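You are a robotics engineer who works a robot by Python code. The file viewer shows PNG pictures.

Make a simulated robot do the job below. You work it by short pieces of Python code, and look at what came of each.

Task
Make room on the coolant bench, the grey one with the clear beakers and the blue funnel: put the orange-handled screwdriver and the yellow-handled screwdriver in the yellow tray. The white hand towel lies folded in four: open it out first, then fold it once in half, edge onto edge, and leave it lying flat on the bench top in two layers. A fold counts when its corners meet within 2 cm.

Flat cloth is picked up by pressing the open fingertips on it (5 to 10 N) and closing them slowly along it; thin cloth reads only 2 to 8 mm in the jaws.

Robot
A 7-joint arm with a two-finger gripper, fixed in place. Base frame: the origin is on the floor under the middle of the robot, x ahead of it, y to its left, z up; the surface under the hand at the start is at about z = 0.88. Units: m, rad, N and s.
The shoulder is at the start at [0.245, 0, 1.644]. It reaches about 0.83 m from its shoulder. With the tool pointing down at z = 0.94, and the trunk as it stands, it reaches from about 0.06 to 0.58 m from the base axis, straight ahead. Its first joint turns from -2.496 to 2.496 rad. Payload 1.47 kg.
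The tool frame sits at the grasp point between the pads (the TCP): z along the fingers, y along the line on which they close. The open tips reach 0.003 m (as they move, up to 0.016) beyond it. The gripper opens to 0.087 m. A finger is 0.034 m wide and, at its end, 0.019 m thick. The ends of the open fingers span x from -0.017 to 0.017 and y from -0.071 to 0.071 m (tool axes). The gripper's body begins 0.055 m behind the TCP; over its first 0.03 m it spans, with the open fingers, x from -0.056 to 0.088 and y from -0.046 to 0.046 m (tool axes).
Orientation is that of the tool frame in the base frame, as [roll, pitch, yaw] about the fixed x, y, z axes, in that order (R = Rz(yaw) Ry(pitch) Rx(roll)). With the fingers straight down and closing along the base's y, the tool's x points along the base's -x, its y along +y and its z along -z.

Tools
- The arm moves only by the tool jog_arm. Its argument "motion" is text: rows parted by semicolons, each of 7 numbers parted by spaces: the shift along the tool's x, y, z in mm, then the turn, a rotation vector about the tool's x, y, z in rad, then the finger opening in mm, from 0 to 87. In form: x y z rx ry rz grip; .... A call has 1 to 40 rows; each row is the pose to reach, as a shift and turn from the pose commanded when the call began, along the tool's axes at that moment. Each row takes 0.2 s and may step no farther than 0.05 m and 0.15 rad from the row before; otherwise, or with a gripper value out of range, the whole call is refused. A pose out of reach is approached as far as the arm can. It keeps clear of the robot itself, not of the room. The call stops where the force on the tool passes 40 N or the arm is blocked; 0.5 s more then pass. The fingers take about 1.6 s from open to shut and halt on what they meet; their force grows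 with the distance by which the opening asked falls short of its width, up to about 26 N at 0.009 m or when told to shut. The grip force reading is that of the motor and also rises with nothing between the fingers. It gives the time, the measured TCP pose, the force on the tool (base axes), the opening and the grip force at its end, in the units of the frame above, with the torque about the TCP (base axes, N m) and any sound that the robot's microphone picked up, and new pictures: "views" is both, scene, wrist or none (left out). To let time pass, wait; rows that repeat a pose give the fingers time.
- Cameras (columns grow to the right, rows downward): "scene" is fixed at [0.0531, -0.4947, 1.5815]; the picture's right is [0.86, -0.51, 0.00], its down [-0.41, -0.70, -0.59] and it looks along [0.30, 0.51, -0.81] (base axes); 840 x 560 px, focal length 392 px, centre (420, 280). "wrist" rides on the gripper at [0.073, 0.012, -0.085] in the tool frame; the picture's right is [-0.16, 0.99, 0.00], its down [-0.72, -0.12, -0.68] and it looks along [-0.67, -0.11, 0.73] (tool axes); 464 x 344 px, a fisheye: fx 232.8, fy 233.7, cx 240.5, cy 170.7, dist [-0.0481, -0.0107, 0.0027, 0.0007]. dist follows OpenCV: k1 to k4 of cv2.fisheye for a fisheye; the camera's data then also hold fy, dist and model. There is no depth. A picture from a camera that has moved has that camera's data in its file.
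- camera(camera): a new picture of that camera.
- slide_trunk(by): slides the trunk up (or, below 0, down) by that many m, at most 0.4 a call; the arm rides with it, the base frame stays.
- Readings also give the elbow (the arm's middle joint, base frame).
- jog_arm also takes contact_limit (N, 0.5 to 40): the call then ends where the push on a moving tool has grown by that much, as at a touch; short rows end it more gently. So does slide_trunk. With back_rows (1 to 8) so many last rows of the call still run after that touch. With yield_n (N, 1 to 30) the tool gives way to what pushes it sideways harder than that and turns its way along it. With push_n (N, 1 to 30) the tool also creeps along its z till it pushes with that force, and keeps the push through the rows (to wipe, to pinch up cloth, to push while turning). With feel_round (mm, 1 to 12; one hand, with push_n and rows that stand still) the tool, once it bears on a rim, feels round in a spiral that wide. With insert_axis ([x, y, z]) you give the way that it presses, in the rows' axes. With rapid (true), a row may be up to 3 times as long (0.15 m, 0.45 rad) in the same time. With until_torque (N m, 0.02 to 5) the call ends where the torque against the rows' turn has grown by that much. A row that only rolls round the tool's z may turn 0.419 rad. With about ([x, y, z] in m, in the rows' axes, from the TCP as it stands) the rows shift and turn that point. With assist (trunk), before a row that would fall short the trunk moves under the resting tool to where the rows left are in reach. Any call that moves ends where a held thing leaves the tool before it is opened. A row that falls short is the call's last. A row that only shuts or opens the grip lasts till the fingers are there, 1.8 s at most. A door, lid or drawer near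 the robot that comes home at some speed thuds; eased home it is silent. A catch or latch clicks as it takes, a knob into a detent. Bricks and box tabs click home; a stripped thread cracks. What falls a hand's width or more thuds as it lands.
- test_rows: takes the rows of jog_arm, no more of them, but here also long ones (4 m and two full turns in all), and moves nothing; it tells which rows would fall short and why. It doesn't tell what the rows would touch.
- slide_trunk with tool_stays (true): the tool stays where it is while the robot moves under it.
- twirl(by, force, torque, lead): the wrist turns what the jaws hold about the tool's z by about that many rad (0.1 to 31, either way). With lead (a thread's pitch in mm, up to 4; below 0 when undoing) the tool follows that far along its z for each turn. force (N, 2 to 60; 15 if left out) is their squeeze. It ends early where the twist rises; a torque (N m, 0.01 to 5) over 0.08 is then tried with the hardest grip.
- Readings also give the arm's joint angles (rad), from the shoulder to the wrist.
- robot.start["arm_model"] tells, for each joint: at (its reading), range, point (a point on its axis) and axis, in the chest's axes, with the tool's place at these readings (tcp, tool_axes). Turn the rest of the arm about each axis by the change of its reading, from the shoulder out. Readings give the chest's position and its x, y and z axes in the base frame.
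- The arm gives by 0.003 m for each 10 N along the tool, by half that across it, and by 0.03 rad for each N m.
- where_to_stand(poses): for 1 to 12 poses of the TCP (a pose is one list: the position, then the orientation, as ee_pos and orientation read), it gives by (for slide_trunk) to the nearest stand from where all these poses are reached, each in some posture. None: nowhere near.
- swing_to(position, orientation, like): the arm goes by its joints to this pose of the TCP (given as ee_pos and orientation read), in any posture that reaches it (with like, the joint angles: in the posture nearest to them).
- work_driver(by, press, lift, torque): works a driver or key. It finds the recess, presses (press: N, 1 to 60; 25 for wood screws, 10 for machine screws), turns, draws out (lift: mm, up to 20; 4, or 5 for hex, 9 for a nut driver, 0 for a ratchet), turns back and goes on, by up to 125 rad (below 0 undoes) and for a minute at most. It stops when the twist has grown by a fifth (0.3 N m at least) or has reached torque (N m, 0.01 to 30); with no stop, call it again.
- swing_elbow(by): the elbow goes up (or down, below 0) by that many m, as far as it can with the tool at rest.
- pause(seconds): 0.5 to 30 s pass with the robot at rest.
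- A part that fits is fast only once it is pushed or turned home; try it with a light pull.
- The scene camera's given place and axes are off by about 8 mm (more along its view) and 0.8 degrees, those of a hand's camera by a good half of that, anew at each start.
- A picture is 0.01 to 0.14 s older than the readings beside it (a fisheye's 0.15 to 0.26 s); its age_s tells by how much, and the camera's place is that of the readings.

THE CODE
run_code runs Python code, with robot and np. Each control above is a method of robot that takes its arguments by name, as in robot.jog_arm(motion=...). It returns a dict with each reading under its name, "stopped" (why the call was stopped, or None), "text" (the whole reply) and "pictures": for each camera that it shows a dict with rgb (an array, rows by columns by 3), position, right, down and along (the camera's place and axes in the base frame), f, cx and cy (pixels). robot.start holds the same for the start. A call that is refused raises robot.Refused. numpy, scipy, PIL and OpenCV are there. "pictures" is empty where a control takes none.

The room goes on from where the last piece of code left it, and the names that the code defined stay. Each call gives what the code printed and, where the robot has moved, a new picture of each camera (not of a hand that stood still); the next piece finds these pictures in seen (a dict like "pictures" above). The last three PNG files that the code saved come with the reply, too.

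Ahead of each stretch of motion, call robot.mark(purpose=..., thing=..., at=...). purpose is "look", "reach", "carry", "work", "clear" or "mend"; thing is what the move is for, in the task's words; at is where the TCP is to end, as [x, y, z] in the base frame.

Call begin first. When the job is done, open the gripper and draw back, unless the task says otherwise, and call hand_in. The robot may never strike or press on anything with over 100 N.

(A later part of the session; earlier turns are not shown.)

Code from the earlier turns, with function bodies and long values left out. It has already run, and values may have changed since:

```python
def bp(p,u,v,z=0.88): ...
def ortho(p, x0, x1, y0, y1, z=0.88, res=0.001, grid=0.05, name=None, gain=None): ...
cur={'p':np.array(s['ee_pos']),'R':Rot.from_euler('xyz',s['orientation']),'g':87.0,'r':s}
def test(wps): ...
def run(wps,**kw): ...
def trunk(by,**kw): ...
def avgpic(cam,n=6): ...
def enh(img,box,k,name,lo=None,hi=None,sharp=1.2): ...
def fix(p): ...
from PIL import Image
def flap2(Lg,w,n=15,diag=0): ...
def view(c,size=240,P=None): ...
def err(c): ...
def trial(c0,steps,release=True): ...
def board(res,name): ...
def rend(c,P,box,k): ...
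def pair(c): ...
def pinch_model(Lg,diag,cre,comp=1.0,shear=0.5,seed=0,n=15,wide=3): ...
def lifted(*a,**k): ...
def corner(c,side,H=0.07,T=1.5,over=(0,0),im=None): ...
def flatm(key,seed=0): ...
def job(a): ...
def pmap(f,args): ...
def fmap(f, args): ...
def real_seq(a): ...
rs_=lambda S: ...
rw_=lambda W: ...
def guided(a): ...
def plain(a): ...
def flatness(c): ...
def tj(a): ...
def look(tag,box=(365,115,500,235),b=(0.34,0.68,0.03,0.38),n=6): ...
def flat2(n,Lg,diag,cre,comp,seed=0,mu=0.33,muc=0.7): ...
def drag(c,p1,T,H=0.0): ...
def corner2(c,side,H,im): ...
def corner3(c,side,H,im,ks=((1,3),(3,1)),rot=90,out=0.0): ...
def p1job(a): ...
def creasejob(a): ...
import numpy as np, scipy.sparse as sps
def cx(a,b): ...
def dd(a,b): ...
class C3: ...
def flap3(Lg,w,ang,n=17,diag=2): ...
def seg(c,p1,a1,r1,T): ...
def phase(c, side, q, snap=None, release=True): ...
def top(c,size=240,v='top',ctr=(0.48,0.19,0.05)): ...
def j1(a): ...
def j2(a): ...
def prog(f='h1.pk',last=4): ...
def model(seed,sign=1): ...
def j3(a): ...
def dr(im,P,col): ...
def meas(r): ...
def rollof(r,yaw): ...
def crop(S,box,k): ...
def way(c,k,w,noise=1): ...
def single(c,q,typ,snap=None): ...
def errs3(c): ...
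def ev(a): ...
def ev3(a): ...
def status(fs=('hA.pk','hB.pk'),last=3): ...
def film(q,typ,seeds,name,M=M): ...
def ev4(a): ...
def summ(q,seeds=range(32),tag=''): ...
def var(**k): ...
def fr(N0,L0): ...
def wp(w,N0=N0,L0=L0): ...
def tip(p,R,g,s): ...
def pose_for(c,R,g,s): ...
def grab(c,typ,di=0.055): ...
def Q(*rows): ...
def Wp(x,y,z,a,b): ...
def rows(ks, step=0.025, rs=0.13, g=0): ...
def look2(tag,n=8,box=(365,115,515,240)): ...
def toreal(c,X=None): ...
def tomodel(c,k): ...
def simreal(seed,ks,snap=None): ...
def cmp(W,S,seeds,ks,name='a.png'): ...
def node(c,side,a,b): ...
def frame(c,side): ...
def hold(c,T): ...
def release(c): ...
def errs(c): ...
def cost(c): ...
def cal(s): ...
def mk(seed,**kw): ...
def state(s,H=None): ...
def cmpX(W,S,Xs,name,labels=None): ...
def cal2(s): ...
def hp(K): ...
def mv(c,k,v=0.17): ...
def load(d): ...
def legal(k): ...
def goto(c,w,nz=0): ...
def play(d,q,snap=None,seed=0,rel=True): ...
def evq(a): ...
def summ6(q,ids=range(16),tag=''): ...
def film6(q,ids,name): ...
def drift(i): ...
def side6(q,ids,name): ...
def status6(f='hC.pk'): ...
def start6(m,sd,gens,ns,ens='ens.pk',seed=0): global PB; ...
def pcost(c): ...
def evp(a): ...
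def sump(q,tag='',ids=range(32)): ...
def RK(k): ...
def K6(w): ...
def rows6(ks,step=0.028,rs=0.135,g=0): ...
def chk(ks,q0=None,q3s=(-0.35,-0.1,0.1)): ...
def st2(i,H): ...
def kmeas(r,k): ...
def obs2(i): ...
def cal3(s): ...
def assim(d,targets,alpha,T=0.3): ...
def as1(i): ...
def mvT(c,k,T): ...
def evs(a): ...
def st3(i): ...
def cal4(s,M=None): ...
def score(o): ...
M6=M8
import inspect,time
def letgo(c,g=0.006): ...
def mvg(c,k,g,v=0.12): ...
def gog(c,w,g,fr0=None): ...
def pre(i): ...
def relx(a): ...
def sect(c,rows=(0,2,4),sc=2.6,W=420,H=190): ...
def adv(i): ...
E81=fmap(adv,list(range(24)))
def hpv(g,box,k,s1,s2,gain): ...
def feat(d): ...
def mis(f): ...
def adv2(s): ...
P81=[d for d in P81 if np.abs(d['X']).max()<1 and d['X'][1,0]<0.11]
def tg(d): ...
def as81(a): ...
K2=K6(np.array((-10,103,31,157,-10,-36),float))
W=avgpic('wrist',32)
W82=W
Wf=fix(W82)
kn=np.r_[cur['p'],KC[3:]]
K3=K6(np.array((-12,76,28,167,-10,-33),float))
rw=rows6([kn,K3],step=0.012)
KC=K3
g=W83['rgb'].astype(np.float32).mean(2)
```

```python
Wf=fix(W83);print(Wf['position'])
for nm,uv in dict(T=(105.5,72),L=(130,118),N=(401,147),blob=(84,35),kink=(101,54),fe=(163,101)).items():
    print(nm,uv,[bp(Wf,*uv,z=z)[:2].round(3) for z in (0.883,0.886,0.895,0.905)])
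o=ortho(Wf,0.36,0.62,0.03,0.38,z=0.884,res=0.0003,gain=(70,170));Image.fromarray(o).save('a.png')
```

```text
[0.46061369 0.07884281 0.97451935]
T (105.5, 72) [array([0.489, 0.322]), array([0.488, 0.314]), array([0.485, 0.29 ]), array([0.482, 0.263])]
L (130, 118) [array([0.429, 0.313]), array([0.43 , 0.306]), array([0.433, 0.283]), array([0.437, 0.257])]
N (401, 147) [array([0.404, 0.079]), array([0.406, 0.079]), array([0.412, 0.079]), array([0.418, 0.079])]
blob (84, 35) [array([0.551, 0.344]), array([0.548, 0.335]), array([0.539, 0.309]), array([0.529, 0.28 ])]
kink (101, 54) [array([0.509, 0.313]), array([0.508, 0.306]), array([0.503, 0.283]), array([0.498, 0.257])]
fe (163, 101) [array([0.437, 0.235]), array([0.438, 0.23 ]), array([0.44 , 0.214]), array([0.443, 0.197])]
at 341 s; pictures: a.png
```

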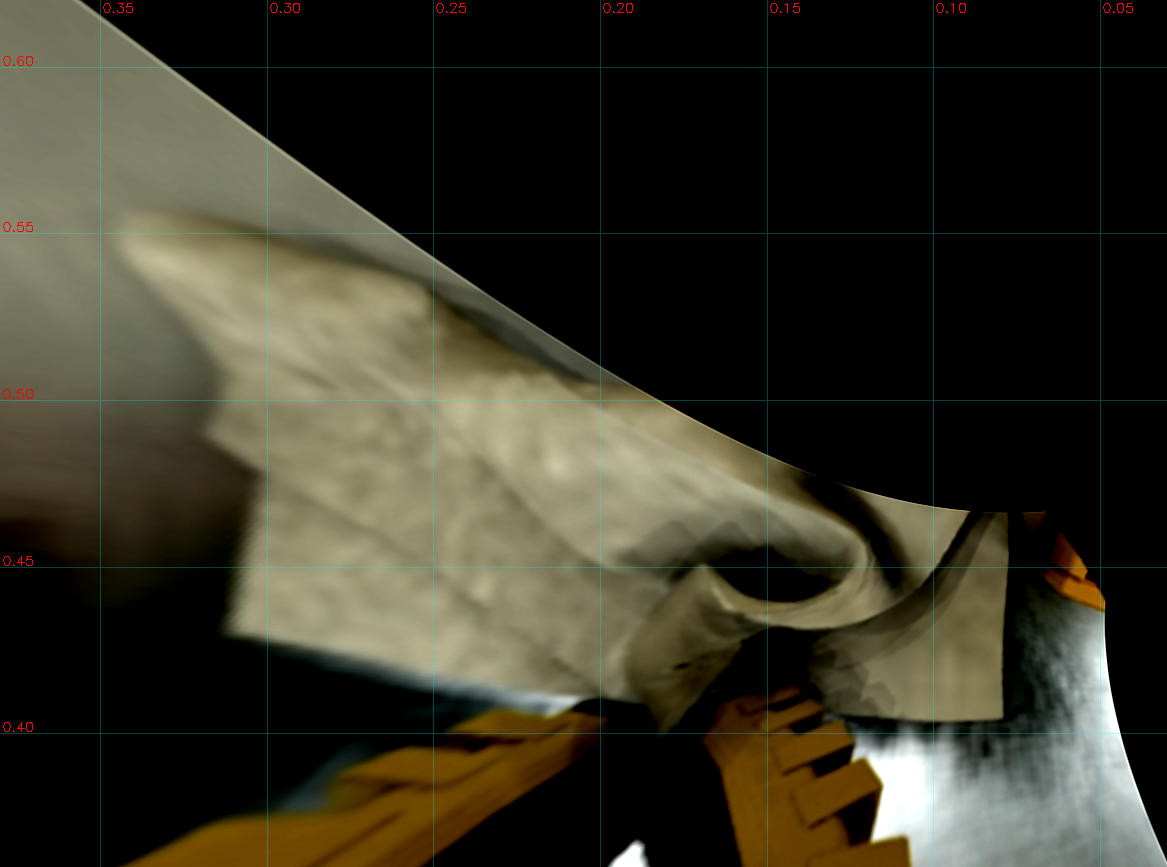

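```python
K82=np.r_[0.4089,0.1818,0.9118,K2[3:]];K83=np.r_[0.4029,0.1534,0.9096,K3[3:]]
srcs=[d for d in E81+P81 if d['X'][1,-1]>0.32 and d['X'][2,-1]<0.01];print(len(srcs))
def adv3(j):
    c=M6['load'](srcs[j]);mvT(c,K82,0.5);mvT(c,K83,0.5);M6['hold'](c,0.1);return c.__dict__
t=time.time();P83=fmap(adv3,list(range(len(srcs))));print(time.time()-t)
def ft(d):
    X=d['X'].T;n=d['n'];left=d['uv'][:,1]>0.2
    return np.r_[X[-1,:2],X[n-1,:2],X[0,:2],X[left,0].max(),X[left,2].max()]*1000
F=np.array([ft(d) for d in P83]);Ms=np.hypot(F[:,0]-F[:,2]-58,2*(F[:,1]-F[:,3]-5))+0.5*np.hypot(F[:,2]-430,F[:,3]-311)+0.5*np.hypot(F[:,4]-404,F[:,5]-79)+0.3*abs(F[:,6]-548)+0.3*abs(F[:,7]-25);o=np.argsort(Ms)
for j in o[:20]: p=P83[j]['par'];print(j,round(Ms[j]),F[j].round().astype(int),p['n'],round(p['Lg'],4),round(p['mu'],2),round(p['muc'],2),round(p['shear'],3))
cmpX(W83,S83,[(P83[i]['X'].T,P83[i]['T']) for i in o[:4]],'a.png',labels=list(o[:4]))
```

```text
109
77.65168809890747
73 20 [479 317 427 314 403  78 569  12] 19 0.0129 0.31 0.32 0.003
88 24 [482 316 424 315 398  79 567  10] 19 0.0148 0.26 0.62 0.003
62 24 [469 317 423 314 401  80 542  13] 17 0.0116 0.17 0.42 0.002
41 25 [479 317 427 315 395  80 569  12] 19 0.0144 0.34 0.4 0.003
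98 25 [475 313 421 314 409  77 538  18] 13 0.0139 0.38 0.51 0.01
32 27 [480 317 428 315 389  81 568  13] 19 0.0179 0.4 0.61 0.005
0 27 [478 319 423 316 388  81 566  11] 19 0.0147 0.24 0.52 0.005
83 27 [468 317 425 314 409  77 541  14] 13 0.0136 0.36 0.5 0.01
11 27 [484 315 428 314 415  79 572   7] 19 0.0121 0.39 0.54 0.003
45 28 [477 319 426 315 388  81 565  13] 19 0.0172 0.29 0.48 0.005
63 28 [484 316 427 315 388  82 569  14] 19 0.0187 0.35 0.7 0.005
31 28 [464 318 427 314 403  78 546  12] 17 0.0148 0.31 0.61 0.003
30 28 [460 322 416 312 404  76 548  16] 17 0.0195 0.19 0.71 0.008
33 29 [464 322 420 314 406  76 538  14] 17 0.0094 0.3 0.86 0.014
104 29 [482 315 416 314 396  78 561  12] 19 0.0126 0.17 0.54 0.003
78 29 [483 317 425 316 389  81 568  11] 19 0.016 0.3 0.77 0.005
61 29 [464 320 427 314 406  77 557  16] 17 0.0195 0.38 0.62 0.008
93 30 [478 318 421 316 384  83 564  14] 19 0.0185 0.21 0.58 0.005
92 30 [459 322 415 312 403  76 548  16] 17 0.0195 0.18 0.64 0.008
60 30 [465 319 421 311 413  73 552  14] 17 0.0118 0.28 0.75 0.013
at 341 s; pictures: a.png
```

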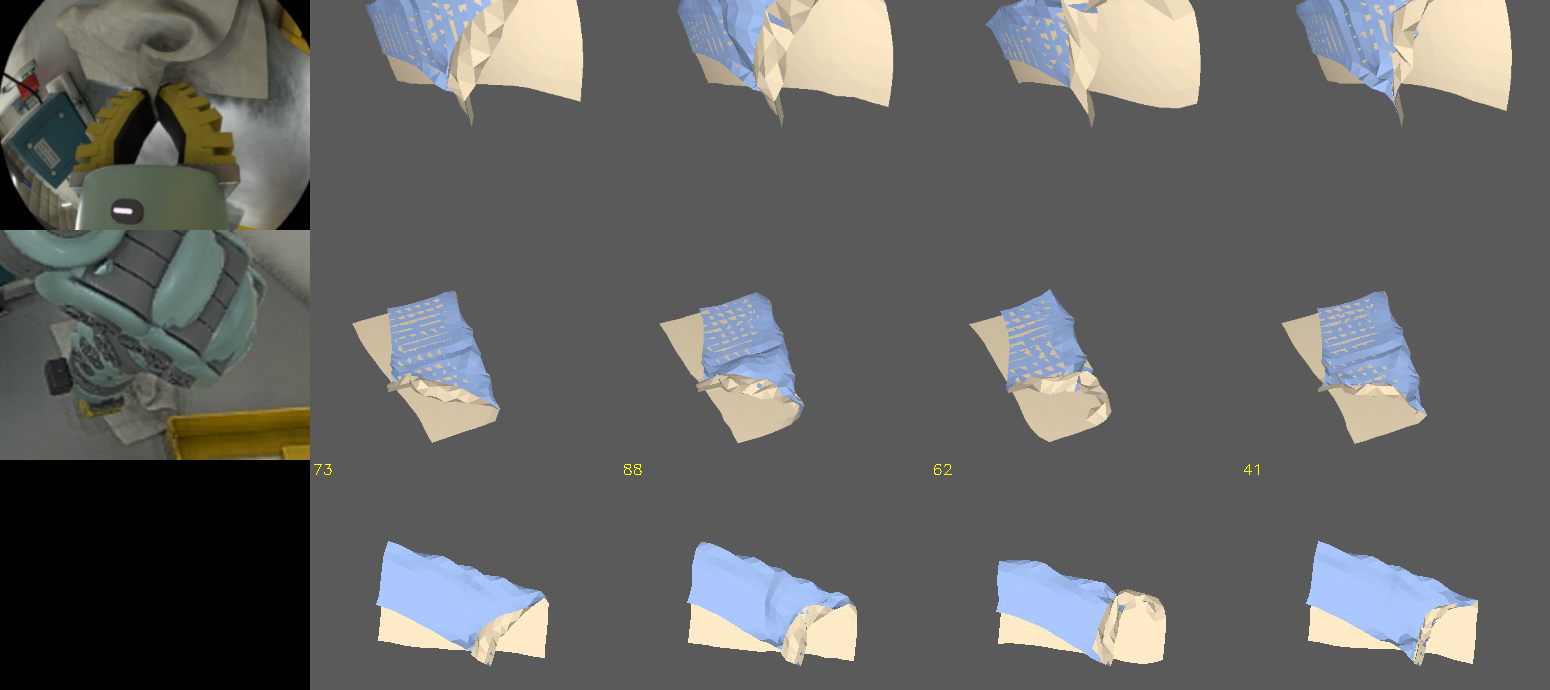

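```python
N0=np.array([0.404,0.079]);L0=np.array([0.430,0.311])
ENS=[P83[j] for j in o[:16]]
def evabs(a):
    q,i=a;c=M6['load'](ENS[i]);out=[]
    for w in q: M6['mv'](c,K6(np.array(w,float)),0.12);out.append(c.x[-1,:2]-c.x[c.n-1,:2])
    M6['release'](c);return M6['errs'](c),c.x[c.n-1,:2]*1000,c.x[0,:2]*1000
def cand(k,q):
    R=fmap(evabs,[(q,i) for i in range(16)]);E=np.array([r[0] for r in R]);print(k,'L',np.mean([r[1] for r in R],0).round(),'N',np.mean([r[2] for r in R],0).round(),'\n  Tx',E[:,2].round().astype(int),'\n  Ty',E[:,3].round().astype(int),'\n  Rx',E[:,0].round().astype(int),'\n  Ry',E[:,1].round().astype(int),'\n  mid',E[:,4].round().astype(int))
e=(5,52,25,175,-12,-28)
CC={'D1':[e],'D2':[(-20,52,26,172,-10,-30),e],'D3':[(-40,62,26,168,-10,-30),(-30,48,26,172,-10,-28),e],
'D4':[(-55,75,26,165,-15,-30),(-45,55,26,170,-15,-28),e],'D5':[(-5,38,26,175,-10,-25),(5,48,25,175,-12,-28)],'D6':[(-70,85,26,160,-15,-30),(-55,55,26,170,-15,-28),(-10,48,30,175,-12,-28),e]}
for k,q in CC.items(): cand(k,q)
```

```text
D1 L [423. 314.] N [400.  78.] 
  Tx [29 45 31 34 11 37 36 31 28 36 43 17 33 23 55 43] 
  Ty [-3  2  1 -8  6 -3 -2  0 13 -4  2  4  0 -2 -6 -1] 
  Rx [ 13  15  23  29  11   4  -7  13  33   3  28 -12  -9   8 -22  -5] 
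  Ry [ 81  96  91  64  72  22  25  80 106  23  13   7   4  94  42  24] 
  mid [ -7 -10  -7 -10   1  19  11   0 -18  19  32 -15  -1  -7  -8  12]
D2 L [422. 314.] N [401.  78.] 
  Tx [27 33 28 28  0 33 30 23 27 33 36  0 16 11 49 35] 
  Ty [ 1  0  6  7  6 -1  2  3  8 -3  4  8  3  0  0  4] 
  Rx [ -3  16  22   8  -2 -21 -23 -25  -5 -22 -11 -29 -27  -7   5 -23] 
  Ry [83 98 97 37 72 24 21  5 88 27 18 -5  1 91 90 22] 
  mid [-22 -18 -16 -21 -16  -7  -8 -20 -27  -9   7 -24 -21 -23 -17  -8]
D3 L [420. 313.] N [399.  77.] 
  Tx [  6  28  11  16 -39  18  26   4  24  11  27 -22 -41   9  47  26] 
  Ty [-5  3  4 13 12  1  4 10  7  4  4 11  8 -2 -3  6] 
  Rx [ -6   0  23   0 -17 -36 -26  16  -7 -35 -35 -29 -36  -9  10 -27] 
  Ry [ 77  71 101  33   9  17  18  30  95  12  17  -9  -8  93  94  17] 
  mid [-32 -27 -11 -27 -35 -27 -17 -34 -37 -27 -23 -28 -38 -31 -22 -19]
D4 L [416. 311.] N [402.  76.] 
  Tx [-26  27   0 -26  30 -21  25 -40  24 -25  21 -31 -51   8  48  26] 
  Ty [ 1  2  6 11 -4  3  3 13  1  2 -6  7  5 -4  0  6] 
  Rx [-17  -1  18   1  16 -41 -30  -1  -5 -40 -38 -44 -46   0 -13 -39] 
  Ry [ 26  86  96  53  99  12  17  72 109  12  29  -5  -6 105  47  14] 
  mid [-41 -34 -20 -45 -23 -36 -20 -39 -42 -39 -53 -39 -48 -31 -21 -26]
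D5 L [421. 313.] N [401.  77.] 
  Tx [26 29  6 27  0 30 28 28 26 31 32 -5 12  0 42 29] 
  Ty [11 16 18 11 10 10 10 11  9  8 16 16  7 11  7 12] 
  Rx [  7   9  18   5  -3  -8 -17  15  -4 -10  26 -23 -16  -6   8 -15] 
  Ry [ 82  84  80  72  67  10  13  69  85  13  -4 -14  -5  78  78  12] 
  mid [-16 -15 -12 -27 -16   4  -3   3 -26   5  28 -20 -12 -15 -13   2]
D6 L [412. 311.] N [402.  76.] 
  Tx [-50  15   1 -43  -2 -50 -24 -56  76 -46 -26 -42 -59  -7  47  11] 
  Ty [32  5  7 20  5  4  9 20 73  7 21  7  7  5 -5  6] 
  Rx [  1 -11  14  25  17 -32 -39   1  39 -51 -33 -49 -53  -4   6 -43] 
  Ry [ 27  94 104  32  64  22   7  68 112   7  49  -5  -6  89  44  16] 
  mid [-43 -45 -15 -28 -36 -58 -31 -41 -53 -50 -32 -43 -55 -21 -19 -29]
at 341 s; pictures: none, as the robot has not moved
```

```python
kn=np.r_[cur['p'],KC[3:]]
K4=K6(np.array((-30,62,26,169,-10,-30),float));print(K4)
rw=rows6([kn,K4],step=0.010);print(len(rw),test(rw))
r=run(rw);KC=K4
def look3(tag,n=16):
    W=avgpic('wrist',n);S=avgpic('scene',8);globals()['W%d'%tag]=W;globals()['S%d'%tag]=S
    g=W['rgb'].astype(np.float32).mean(2);Image.fromarray(hpv(g,(20,0,450,170),3,0.5,3,7)).save('b.png')
    Image.fromarray(ortho(fix(W),0.34,0.60,0.03,0.38,z=0.884,res=0.0003,gain=(70,170))).save('a.png');enh(S['rgb'],(365,135,495,240),8,'c.png')
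look3(84)
```

```text
[ 3.81091685e-01  1.43955439e-01  9.11692595e-01  1.69000000e+02
 -1.00000000e+01 -3.00000000e+01]
3 every row is in reach
{'stopped': None, 'time': 341.8, 'ee_pos': [0.3809, 0.1438, 0.9107], 'orientation': [-2.588, -0.071, -0.207], 'wrist_force': [-0.4, -0.3, -1.5], 'opening': 0.0021, 'gripper_force': 7.5, 'elbow': [0.333, -0.0958, 1.1791], 'joint angles': [-1.292, -0.232, 0.398, 0.452, 0.431, -0.173, -1.279], 'chest position': [-0.0007, 0.001, 1.4696]}
['ft_torque: [-0.04, 0.03, -0.01]', "joints allow a turn about the tool's z of: [1.396, -3.316]"]
at 342 s; pictures: scene, wrist, b.png, a.png, c.png
```

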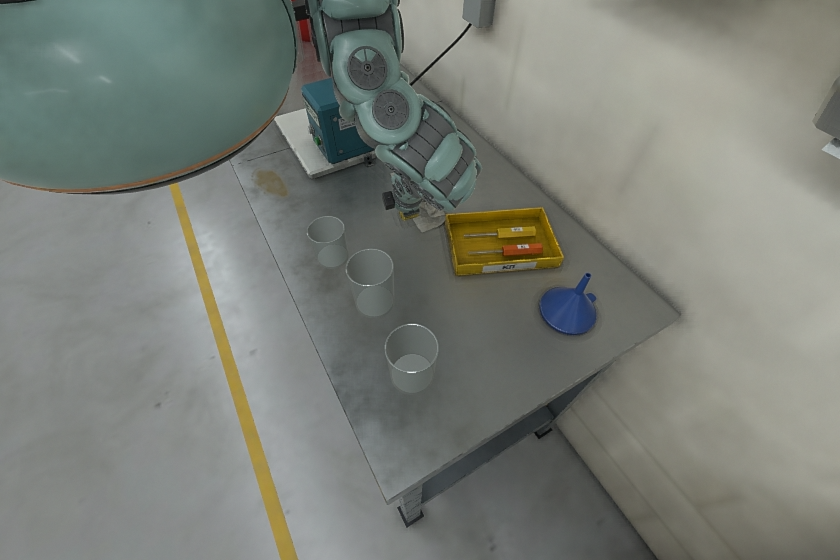

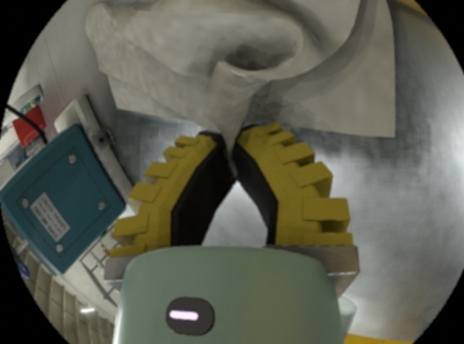

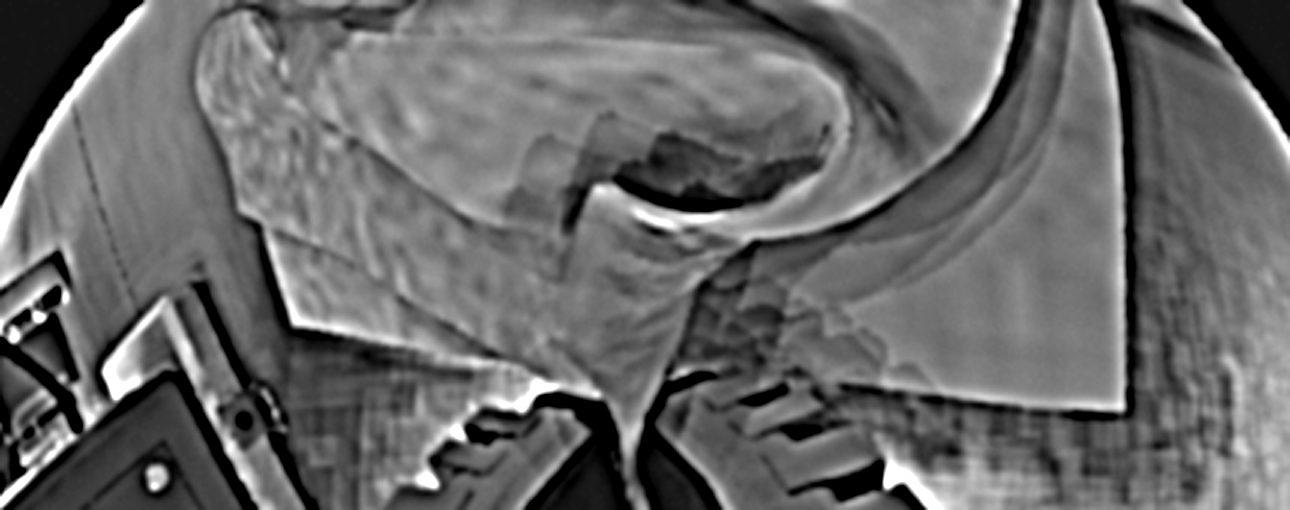

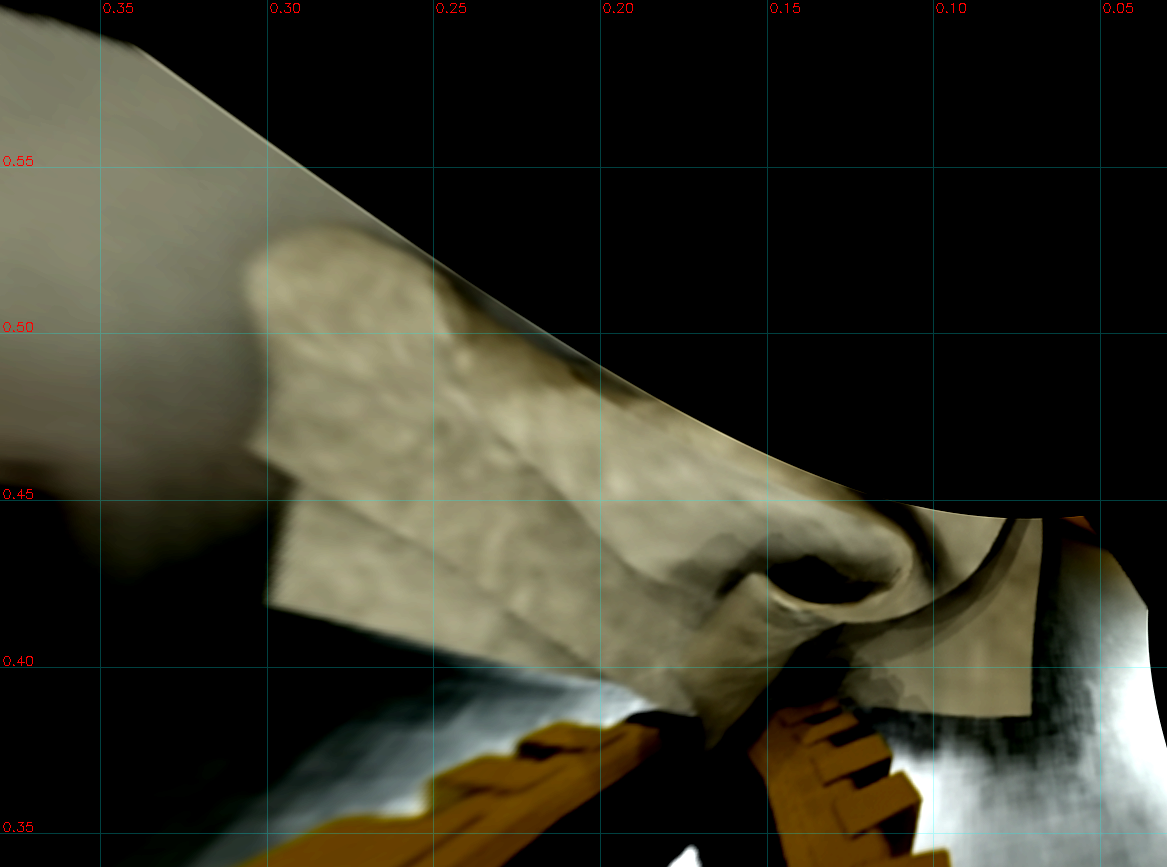

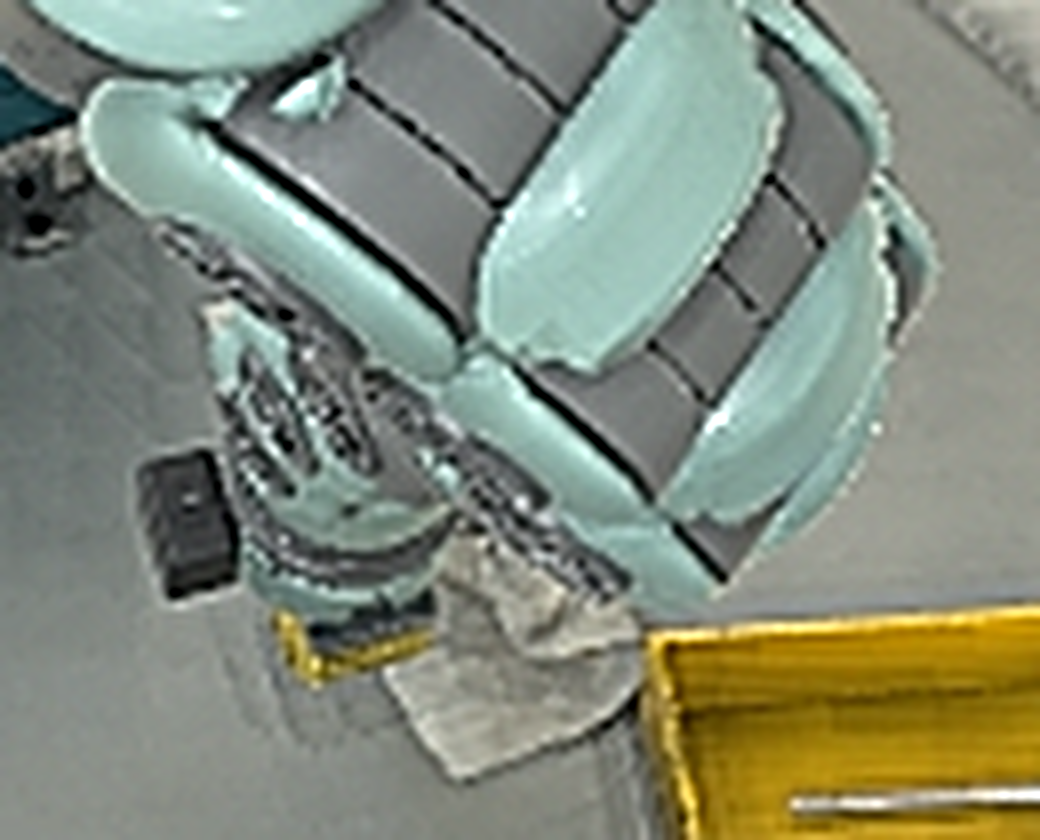

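```python
Wf=fix(W84)
for nm,uv in dict(T=(99.5,70.5),L=(117.5,108),N=(395,137)).items(): print(nm,bp(Wf,*uv,z=0.884).round(4))
N0=bp(Wf,395,137,z=0.883)[:2];L0=bp(Wf,117.5,108,z=0.883)[:2]
kn=np.r_[cur['p'],KC[3:]]
K5=K6(np.array((8,57,26,172,-10,-30),float));print(K5)
rw=rows6([kn,K5],step=0.010);print(len(rw),test(rw))
r=run(rw);KC=K5;look3(85)
```

```text
T [0.4647 0.3044 0.884 ]
L [0.4185 0.2986 0.884 ]
N [0.3854 0.0705 0.884 ]
[ 4.00997831e-01  1.25704641e-01  9.12096886e-01  1.72000000e+02
 -1.00000000e+01 -3.00000000e+01]
3 every row is in reach
{'stopped': None, 'time': 343.0, 'ee_pos': [0.3995, 0.1264, 0.9115], 'orientation': [-2.599, -0.094, -0.161], 'wrist_force': [-0.1, -1.0, -0.4], 'opening': 0.0021, 'gripper_force': 7.0, 'elbow': [0.3553, -0.1006, 1.1939], 'joint angles': [-1.325, -0.25, 0.48, 0.433, 0.531, -0.134, -1.253], 'chest position': [-0.0007, 0.001, 1.4696]}
['ft_torque: [0.01, 0.02, 0.02]', "joints allow a turn about the tool's z of: [1.745, -3.316]"]
at 343 s; pictures: scene, wrist, b.png, a.png, c.png
```

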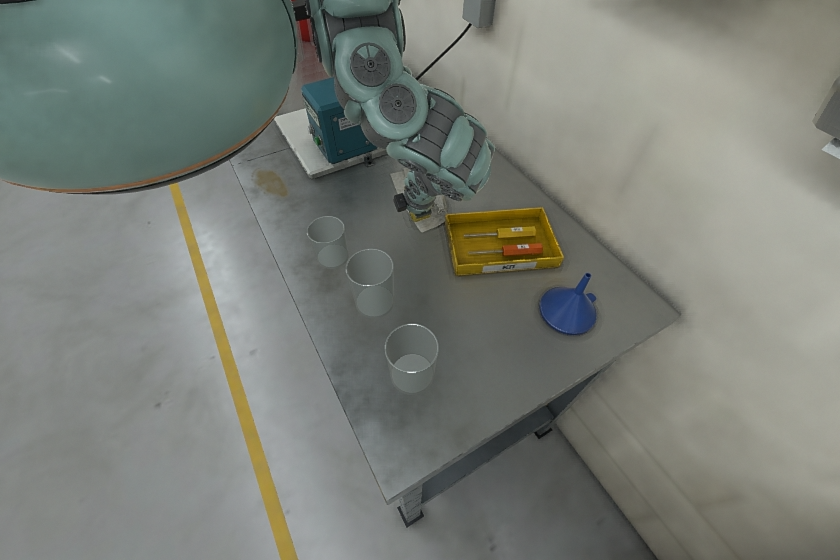

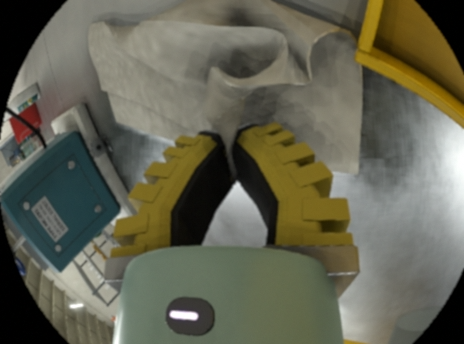

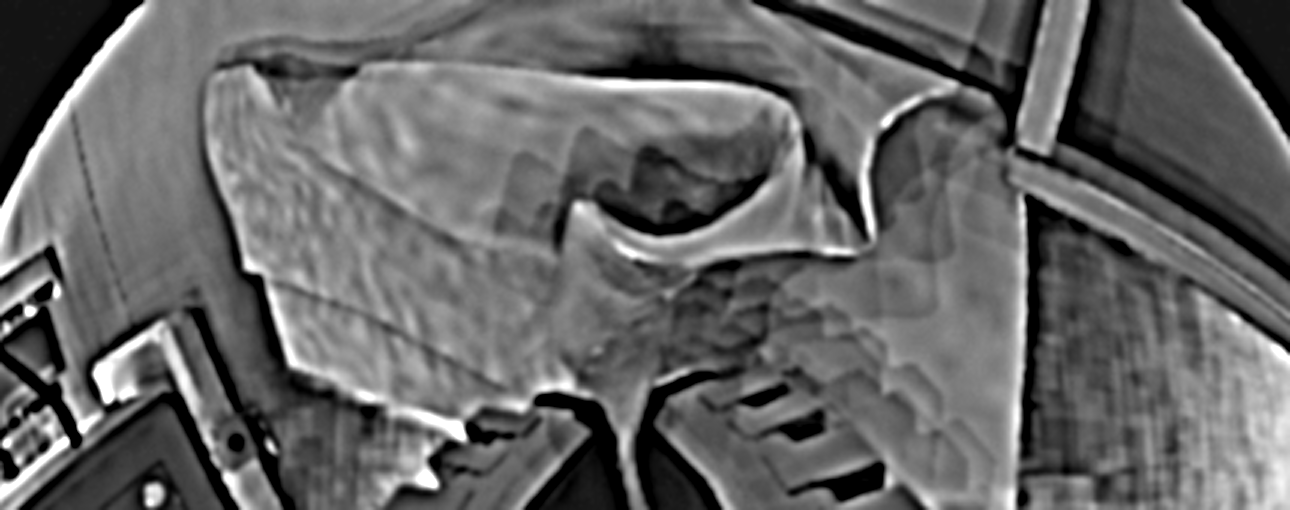

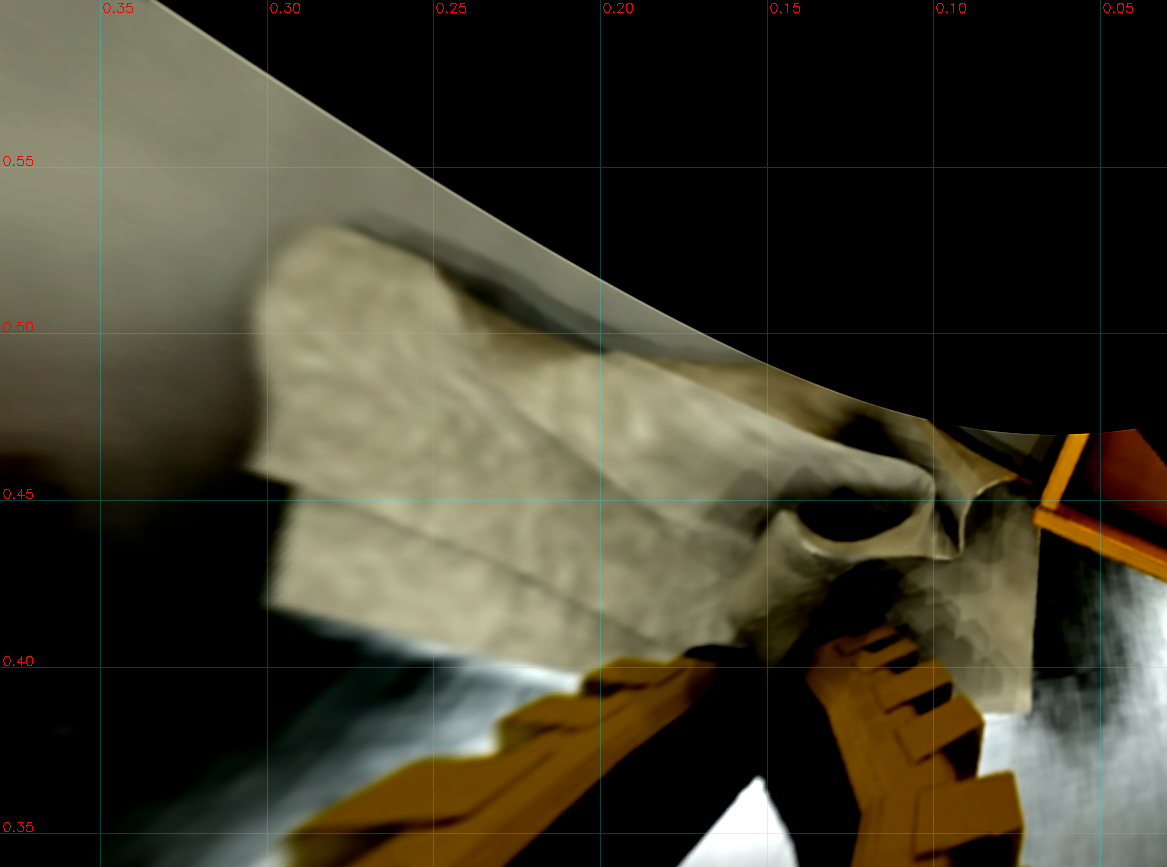

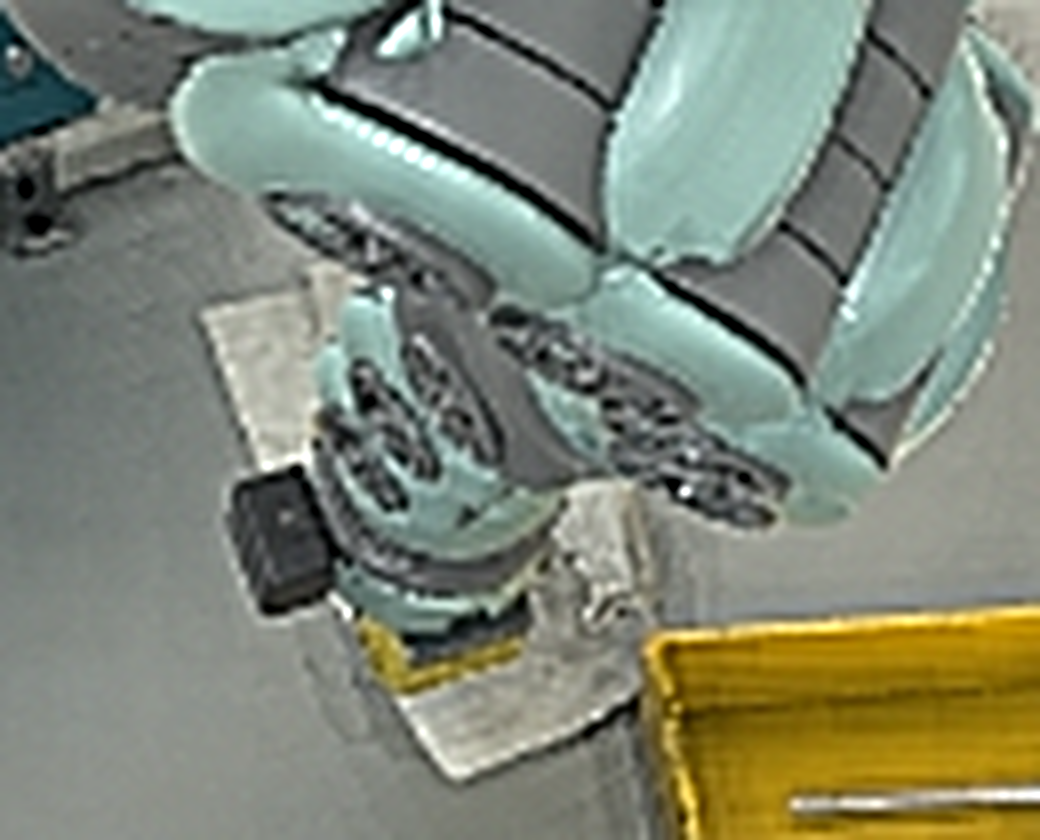

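```python
kn=np.r_[cur['p'],KC[3:]]
K7=K6(np.array((7,47,26,172,-10,-28),float));print(K7)
ex,ey=fr(N0,L0)
K8=K7+np.r_[-ey*0.004,0.003,0,0,0]
K9=K7+np.r_[-ey*0.022,0.030,0,4,8]
K10=np.array([0.425,0.135,1.00,172,0,-5])
rw=rows6([kn,K7],step=0.006)+[(K7[:3],RK(K7),0),(K8[:3],RK(K8),14),(K8[:3],RK(K8),14)]+rows6([K8,K9],step=0.014,g=14)+rows6([K9,K10],step=0.03,g=20)
print(len(rw),test(rw))
robot.mark(purpose='work',thing='white hand towel',at=[float(v) for v in K7[:3].round(3)])
n1=len(rows6([kn,K7],step=0.006))
r=run(rw[:n1])
robot.mark(purpose='clear',thing='white hand towel',at=[float(v) for v in K10[:3].round(3)])
r=run(rw[n1+1:]);KC=K10;look(86,box=(365,135,495,240),b=(0.34,0.60,0.03,0.38),n=12)
```

```text
[ 3.98571315e-01  1.15952102e-01  9.12056824e-01  1.72000000e+02
 -1.00000000e+01 -2.80000000e+01]
11 would fall short: row 8, 9, 10, 11 (row 8: the arm would meet the robot's body; short by 0.01 m and 0.052 rad; another posture of the arm reaches the last pose; with assist the robot looks for a place from which the rows are in reach)
{'stopped': None, 'time': 343.9, 'ee_pos': [0.3974, 0.1159, 0.9119], 'orientation': [-2.624, -0.101, -0.16], 'wrist_force': [0.1, 0.1, 0.4], 'opening': 0.0021, 'gripper_force': 6.8, 'elbow': [0.3529, -0.108, 1.1995], 'joint angles': [-1.295, -0.258, 0.499, 0.442, 0.534, -0.141, -1.237], 'chest position': [-0.0007, 0.001, 1.4696]}
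['ft_torque: [-0.01, -0.03, -0.01]', "joints allow a turn about the tool's z of: [1.396, -3.316]"]
{'stopped': None, 'time': 345.3, 'ee_pos': [0.3954, 0.0984, 0.9316], 'orientation': [-2.729, -0.066, -0.15], 'wrist_force': [0.0, -1.2, -0.2], 'opening': 0.016, 'gripper_force': 5.1, 'elbow': [0.3321, -0.1127, 1.2139], 'joint angles': [-0.883, -0.229, 0.592, 0.485, 0.953, -0.218, -1.724], 'chest position': [-0.0002, -0.0001, 1.4714]}
['ft_torque: [0.0, -0.02, 0.03]', "out of reach, approached as far as the arm can: row 5 (row 5: the arm would meet the robot's body; short by 0.011 m and 0.052 rad)", "joints allow a turn about the tool's z of: [0.0, -1.396]"]
at 345 s; pictures: scene, wrist, a.png, c.png, b.png
```

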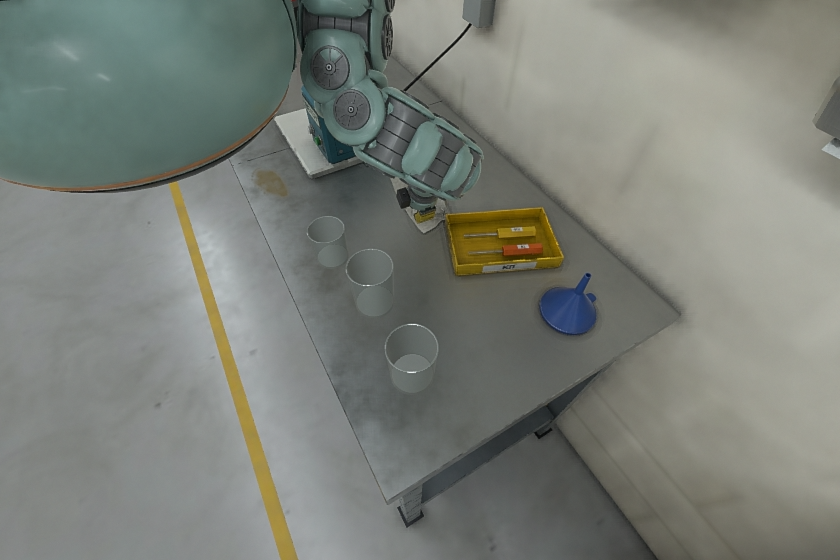

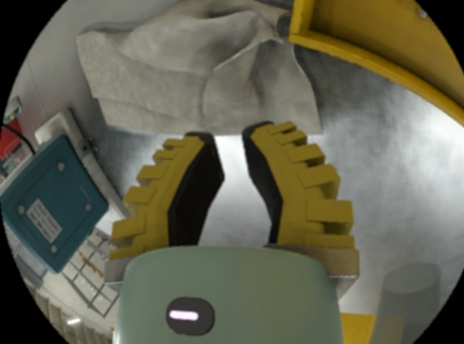

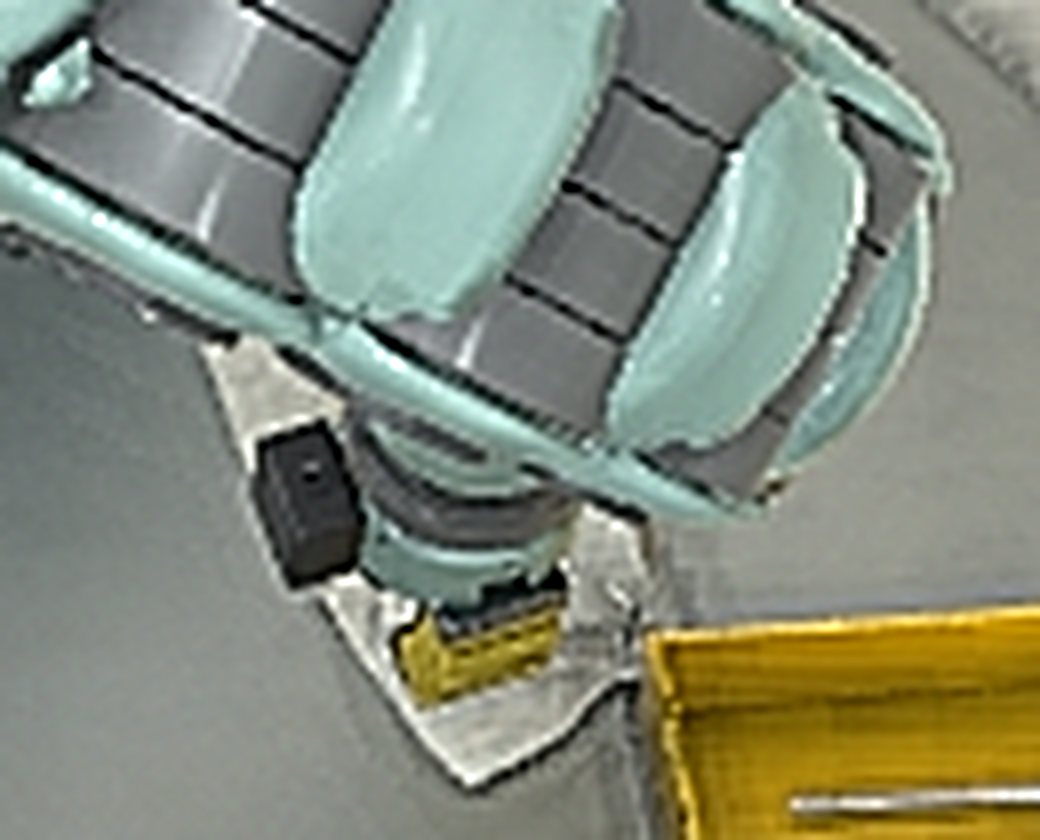

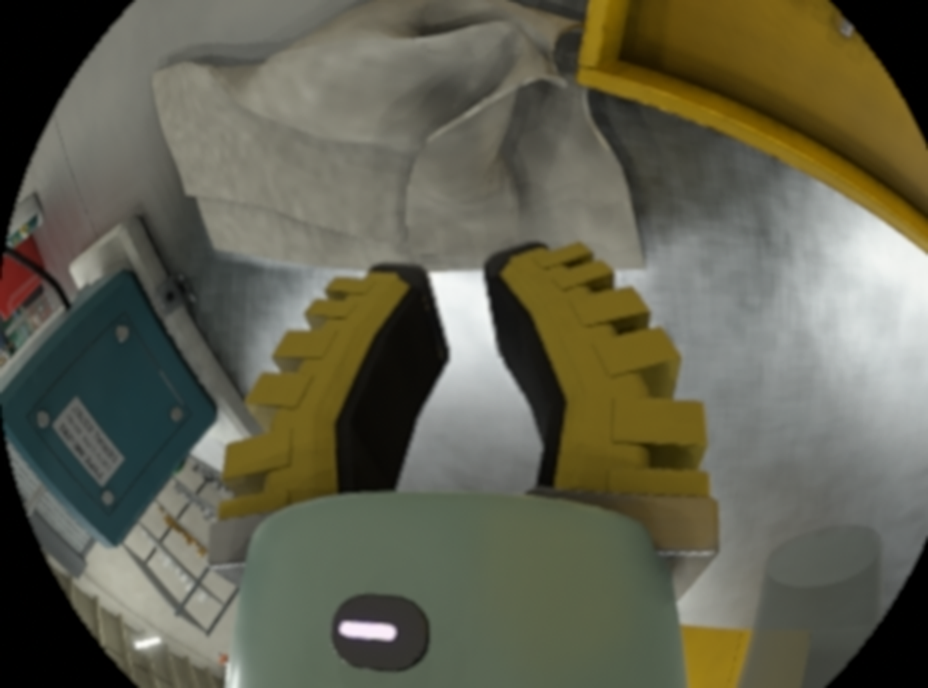

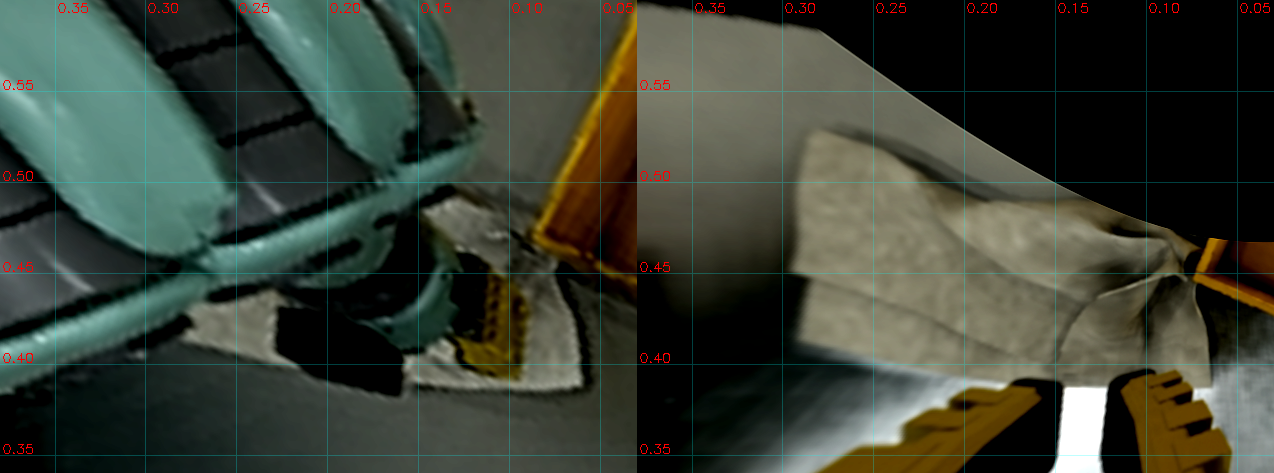

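```python
enh(W86['rgb'],(170,0,340,145),7,'d.png',sharp=0.8)
robot.mark(purpose='clear',thing='white hand towel',at=[0.395,0.098,1.0])
r=trunk(0.07)
look(87,box=(365,135,495,240),b=(0.34,0.60,0.03,0.38),n=16)
Image.fromarray(ortho(fix(W87),0.35,0.56,0.03,0.33,z=0.884,res=0.00025,gain=(70,170))).save('b.png');enh(W86['rgb'],(170,0,340,145),7,'a.png',sharp=0.8)
```

```text
{'stopped': None, 'time': 346.7, 'ee_pos': [0.3971, 0.0987, 1.0022], 'orientation': [-2.732, -0.069, -0.149], 'wrist_force': [-0.9, 0.5, 0.4], 'opening': 0.016, 'gripper_force': 5.3, 'elbow': [0.3307, -0.1093, 1.2842], 'joint angles': [-0.885, -0.229, 0.59, 0.487, 0.948, -0.218, -1.721], 'chest position': [0.0011, 0.0003, 1.5408]}
['ft_torque: [0.0, 0.01, -0.01]']
at 347 s; pictures: scene, wrist, c.png, b.png, a.png
```

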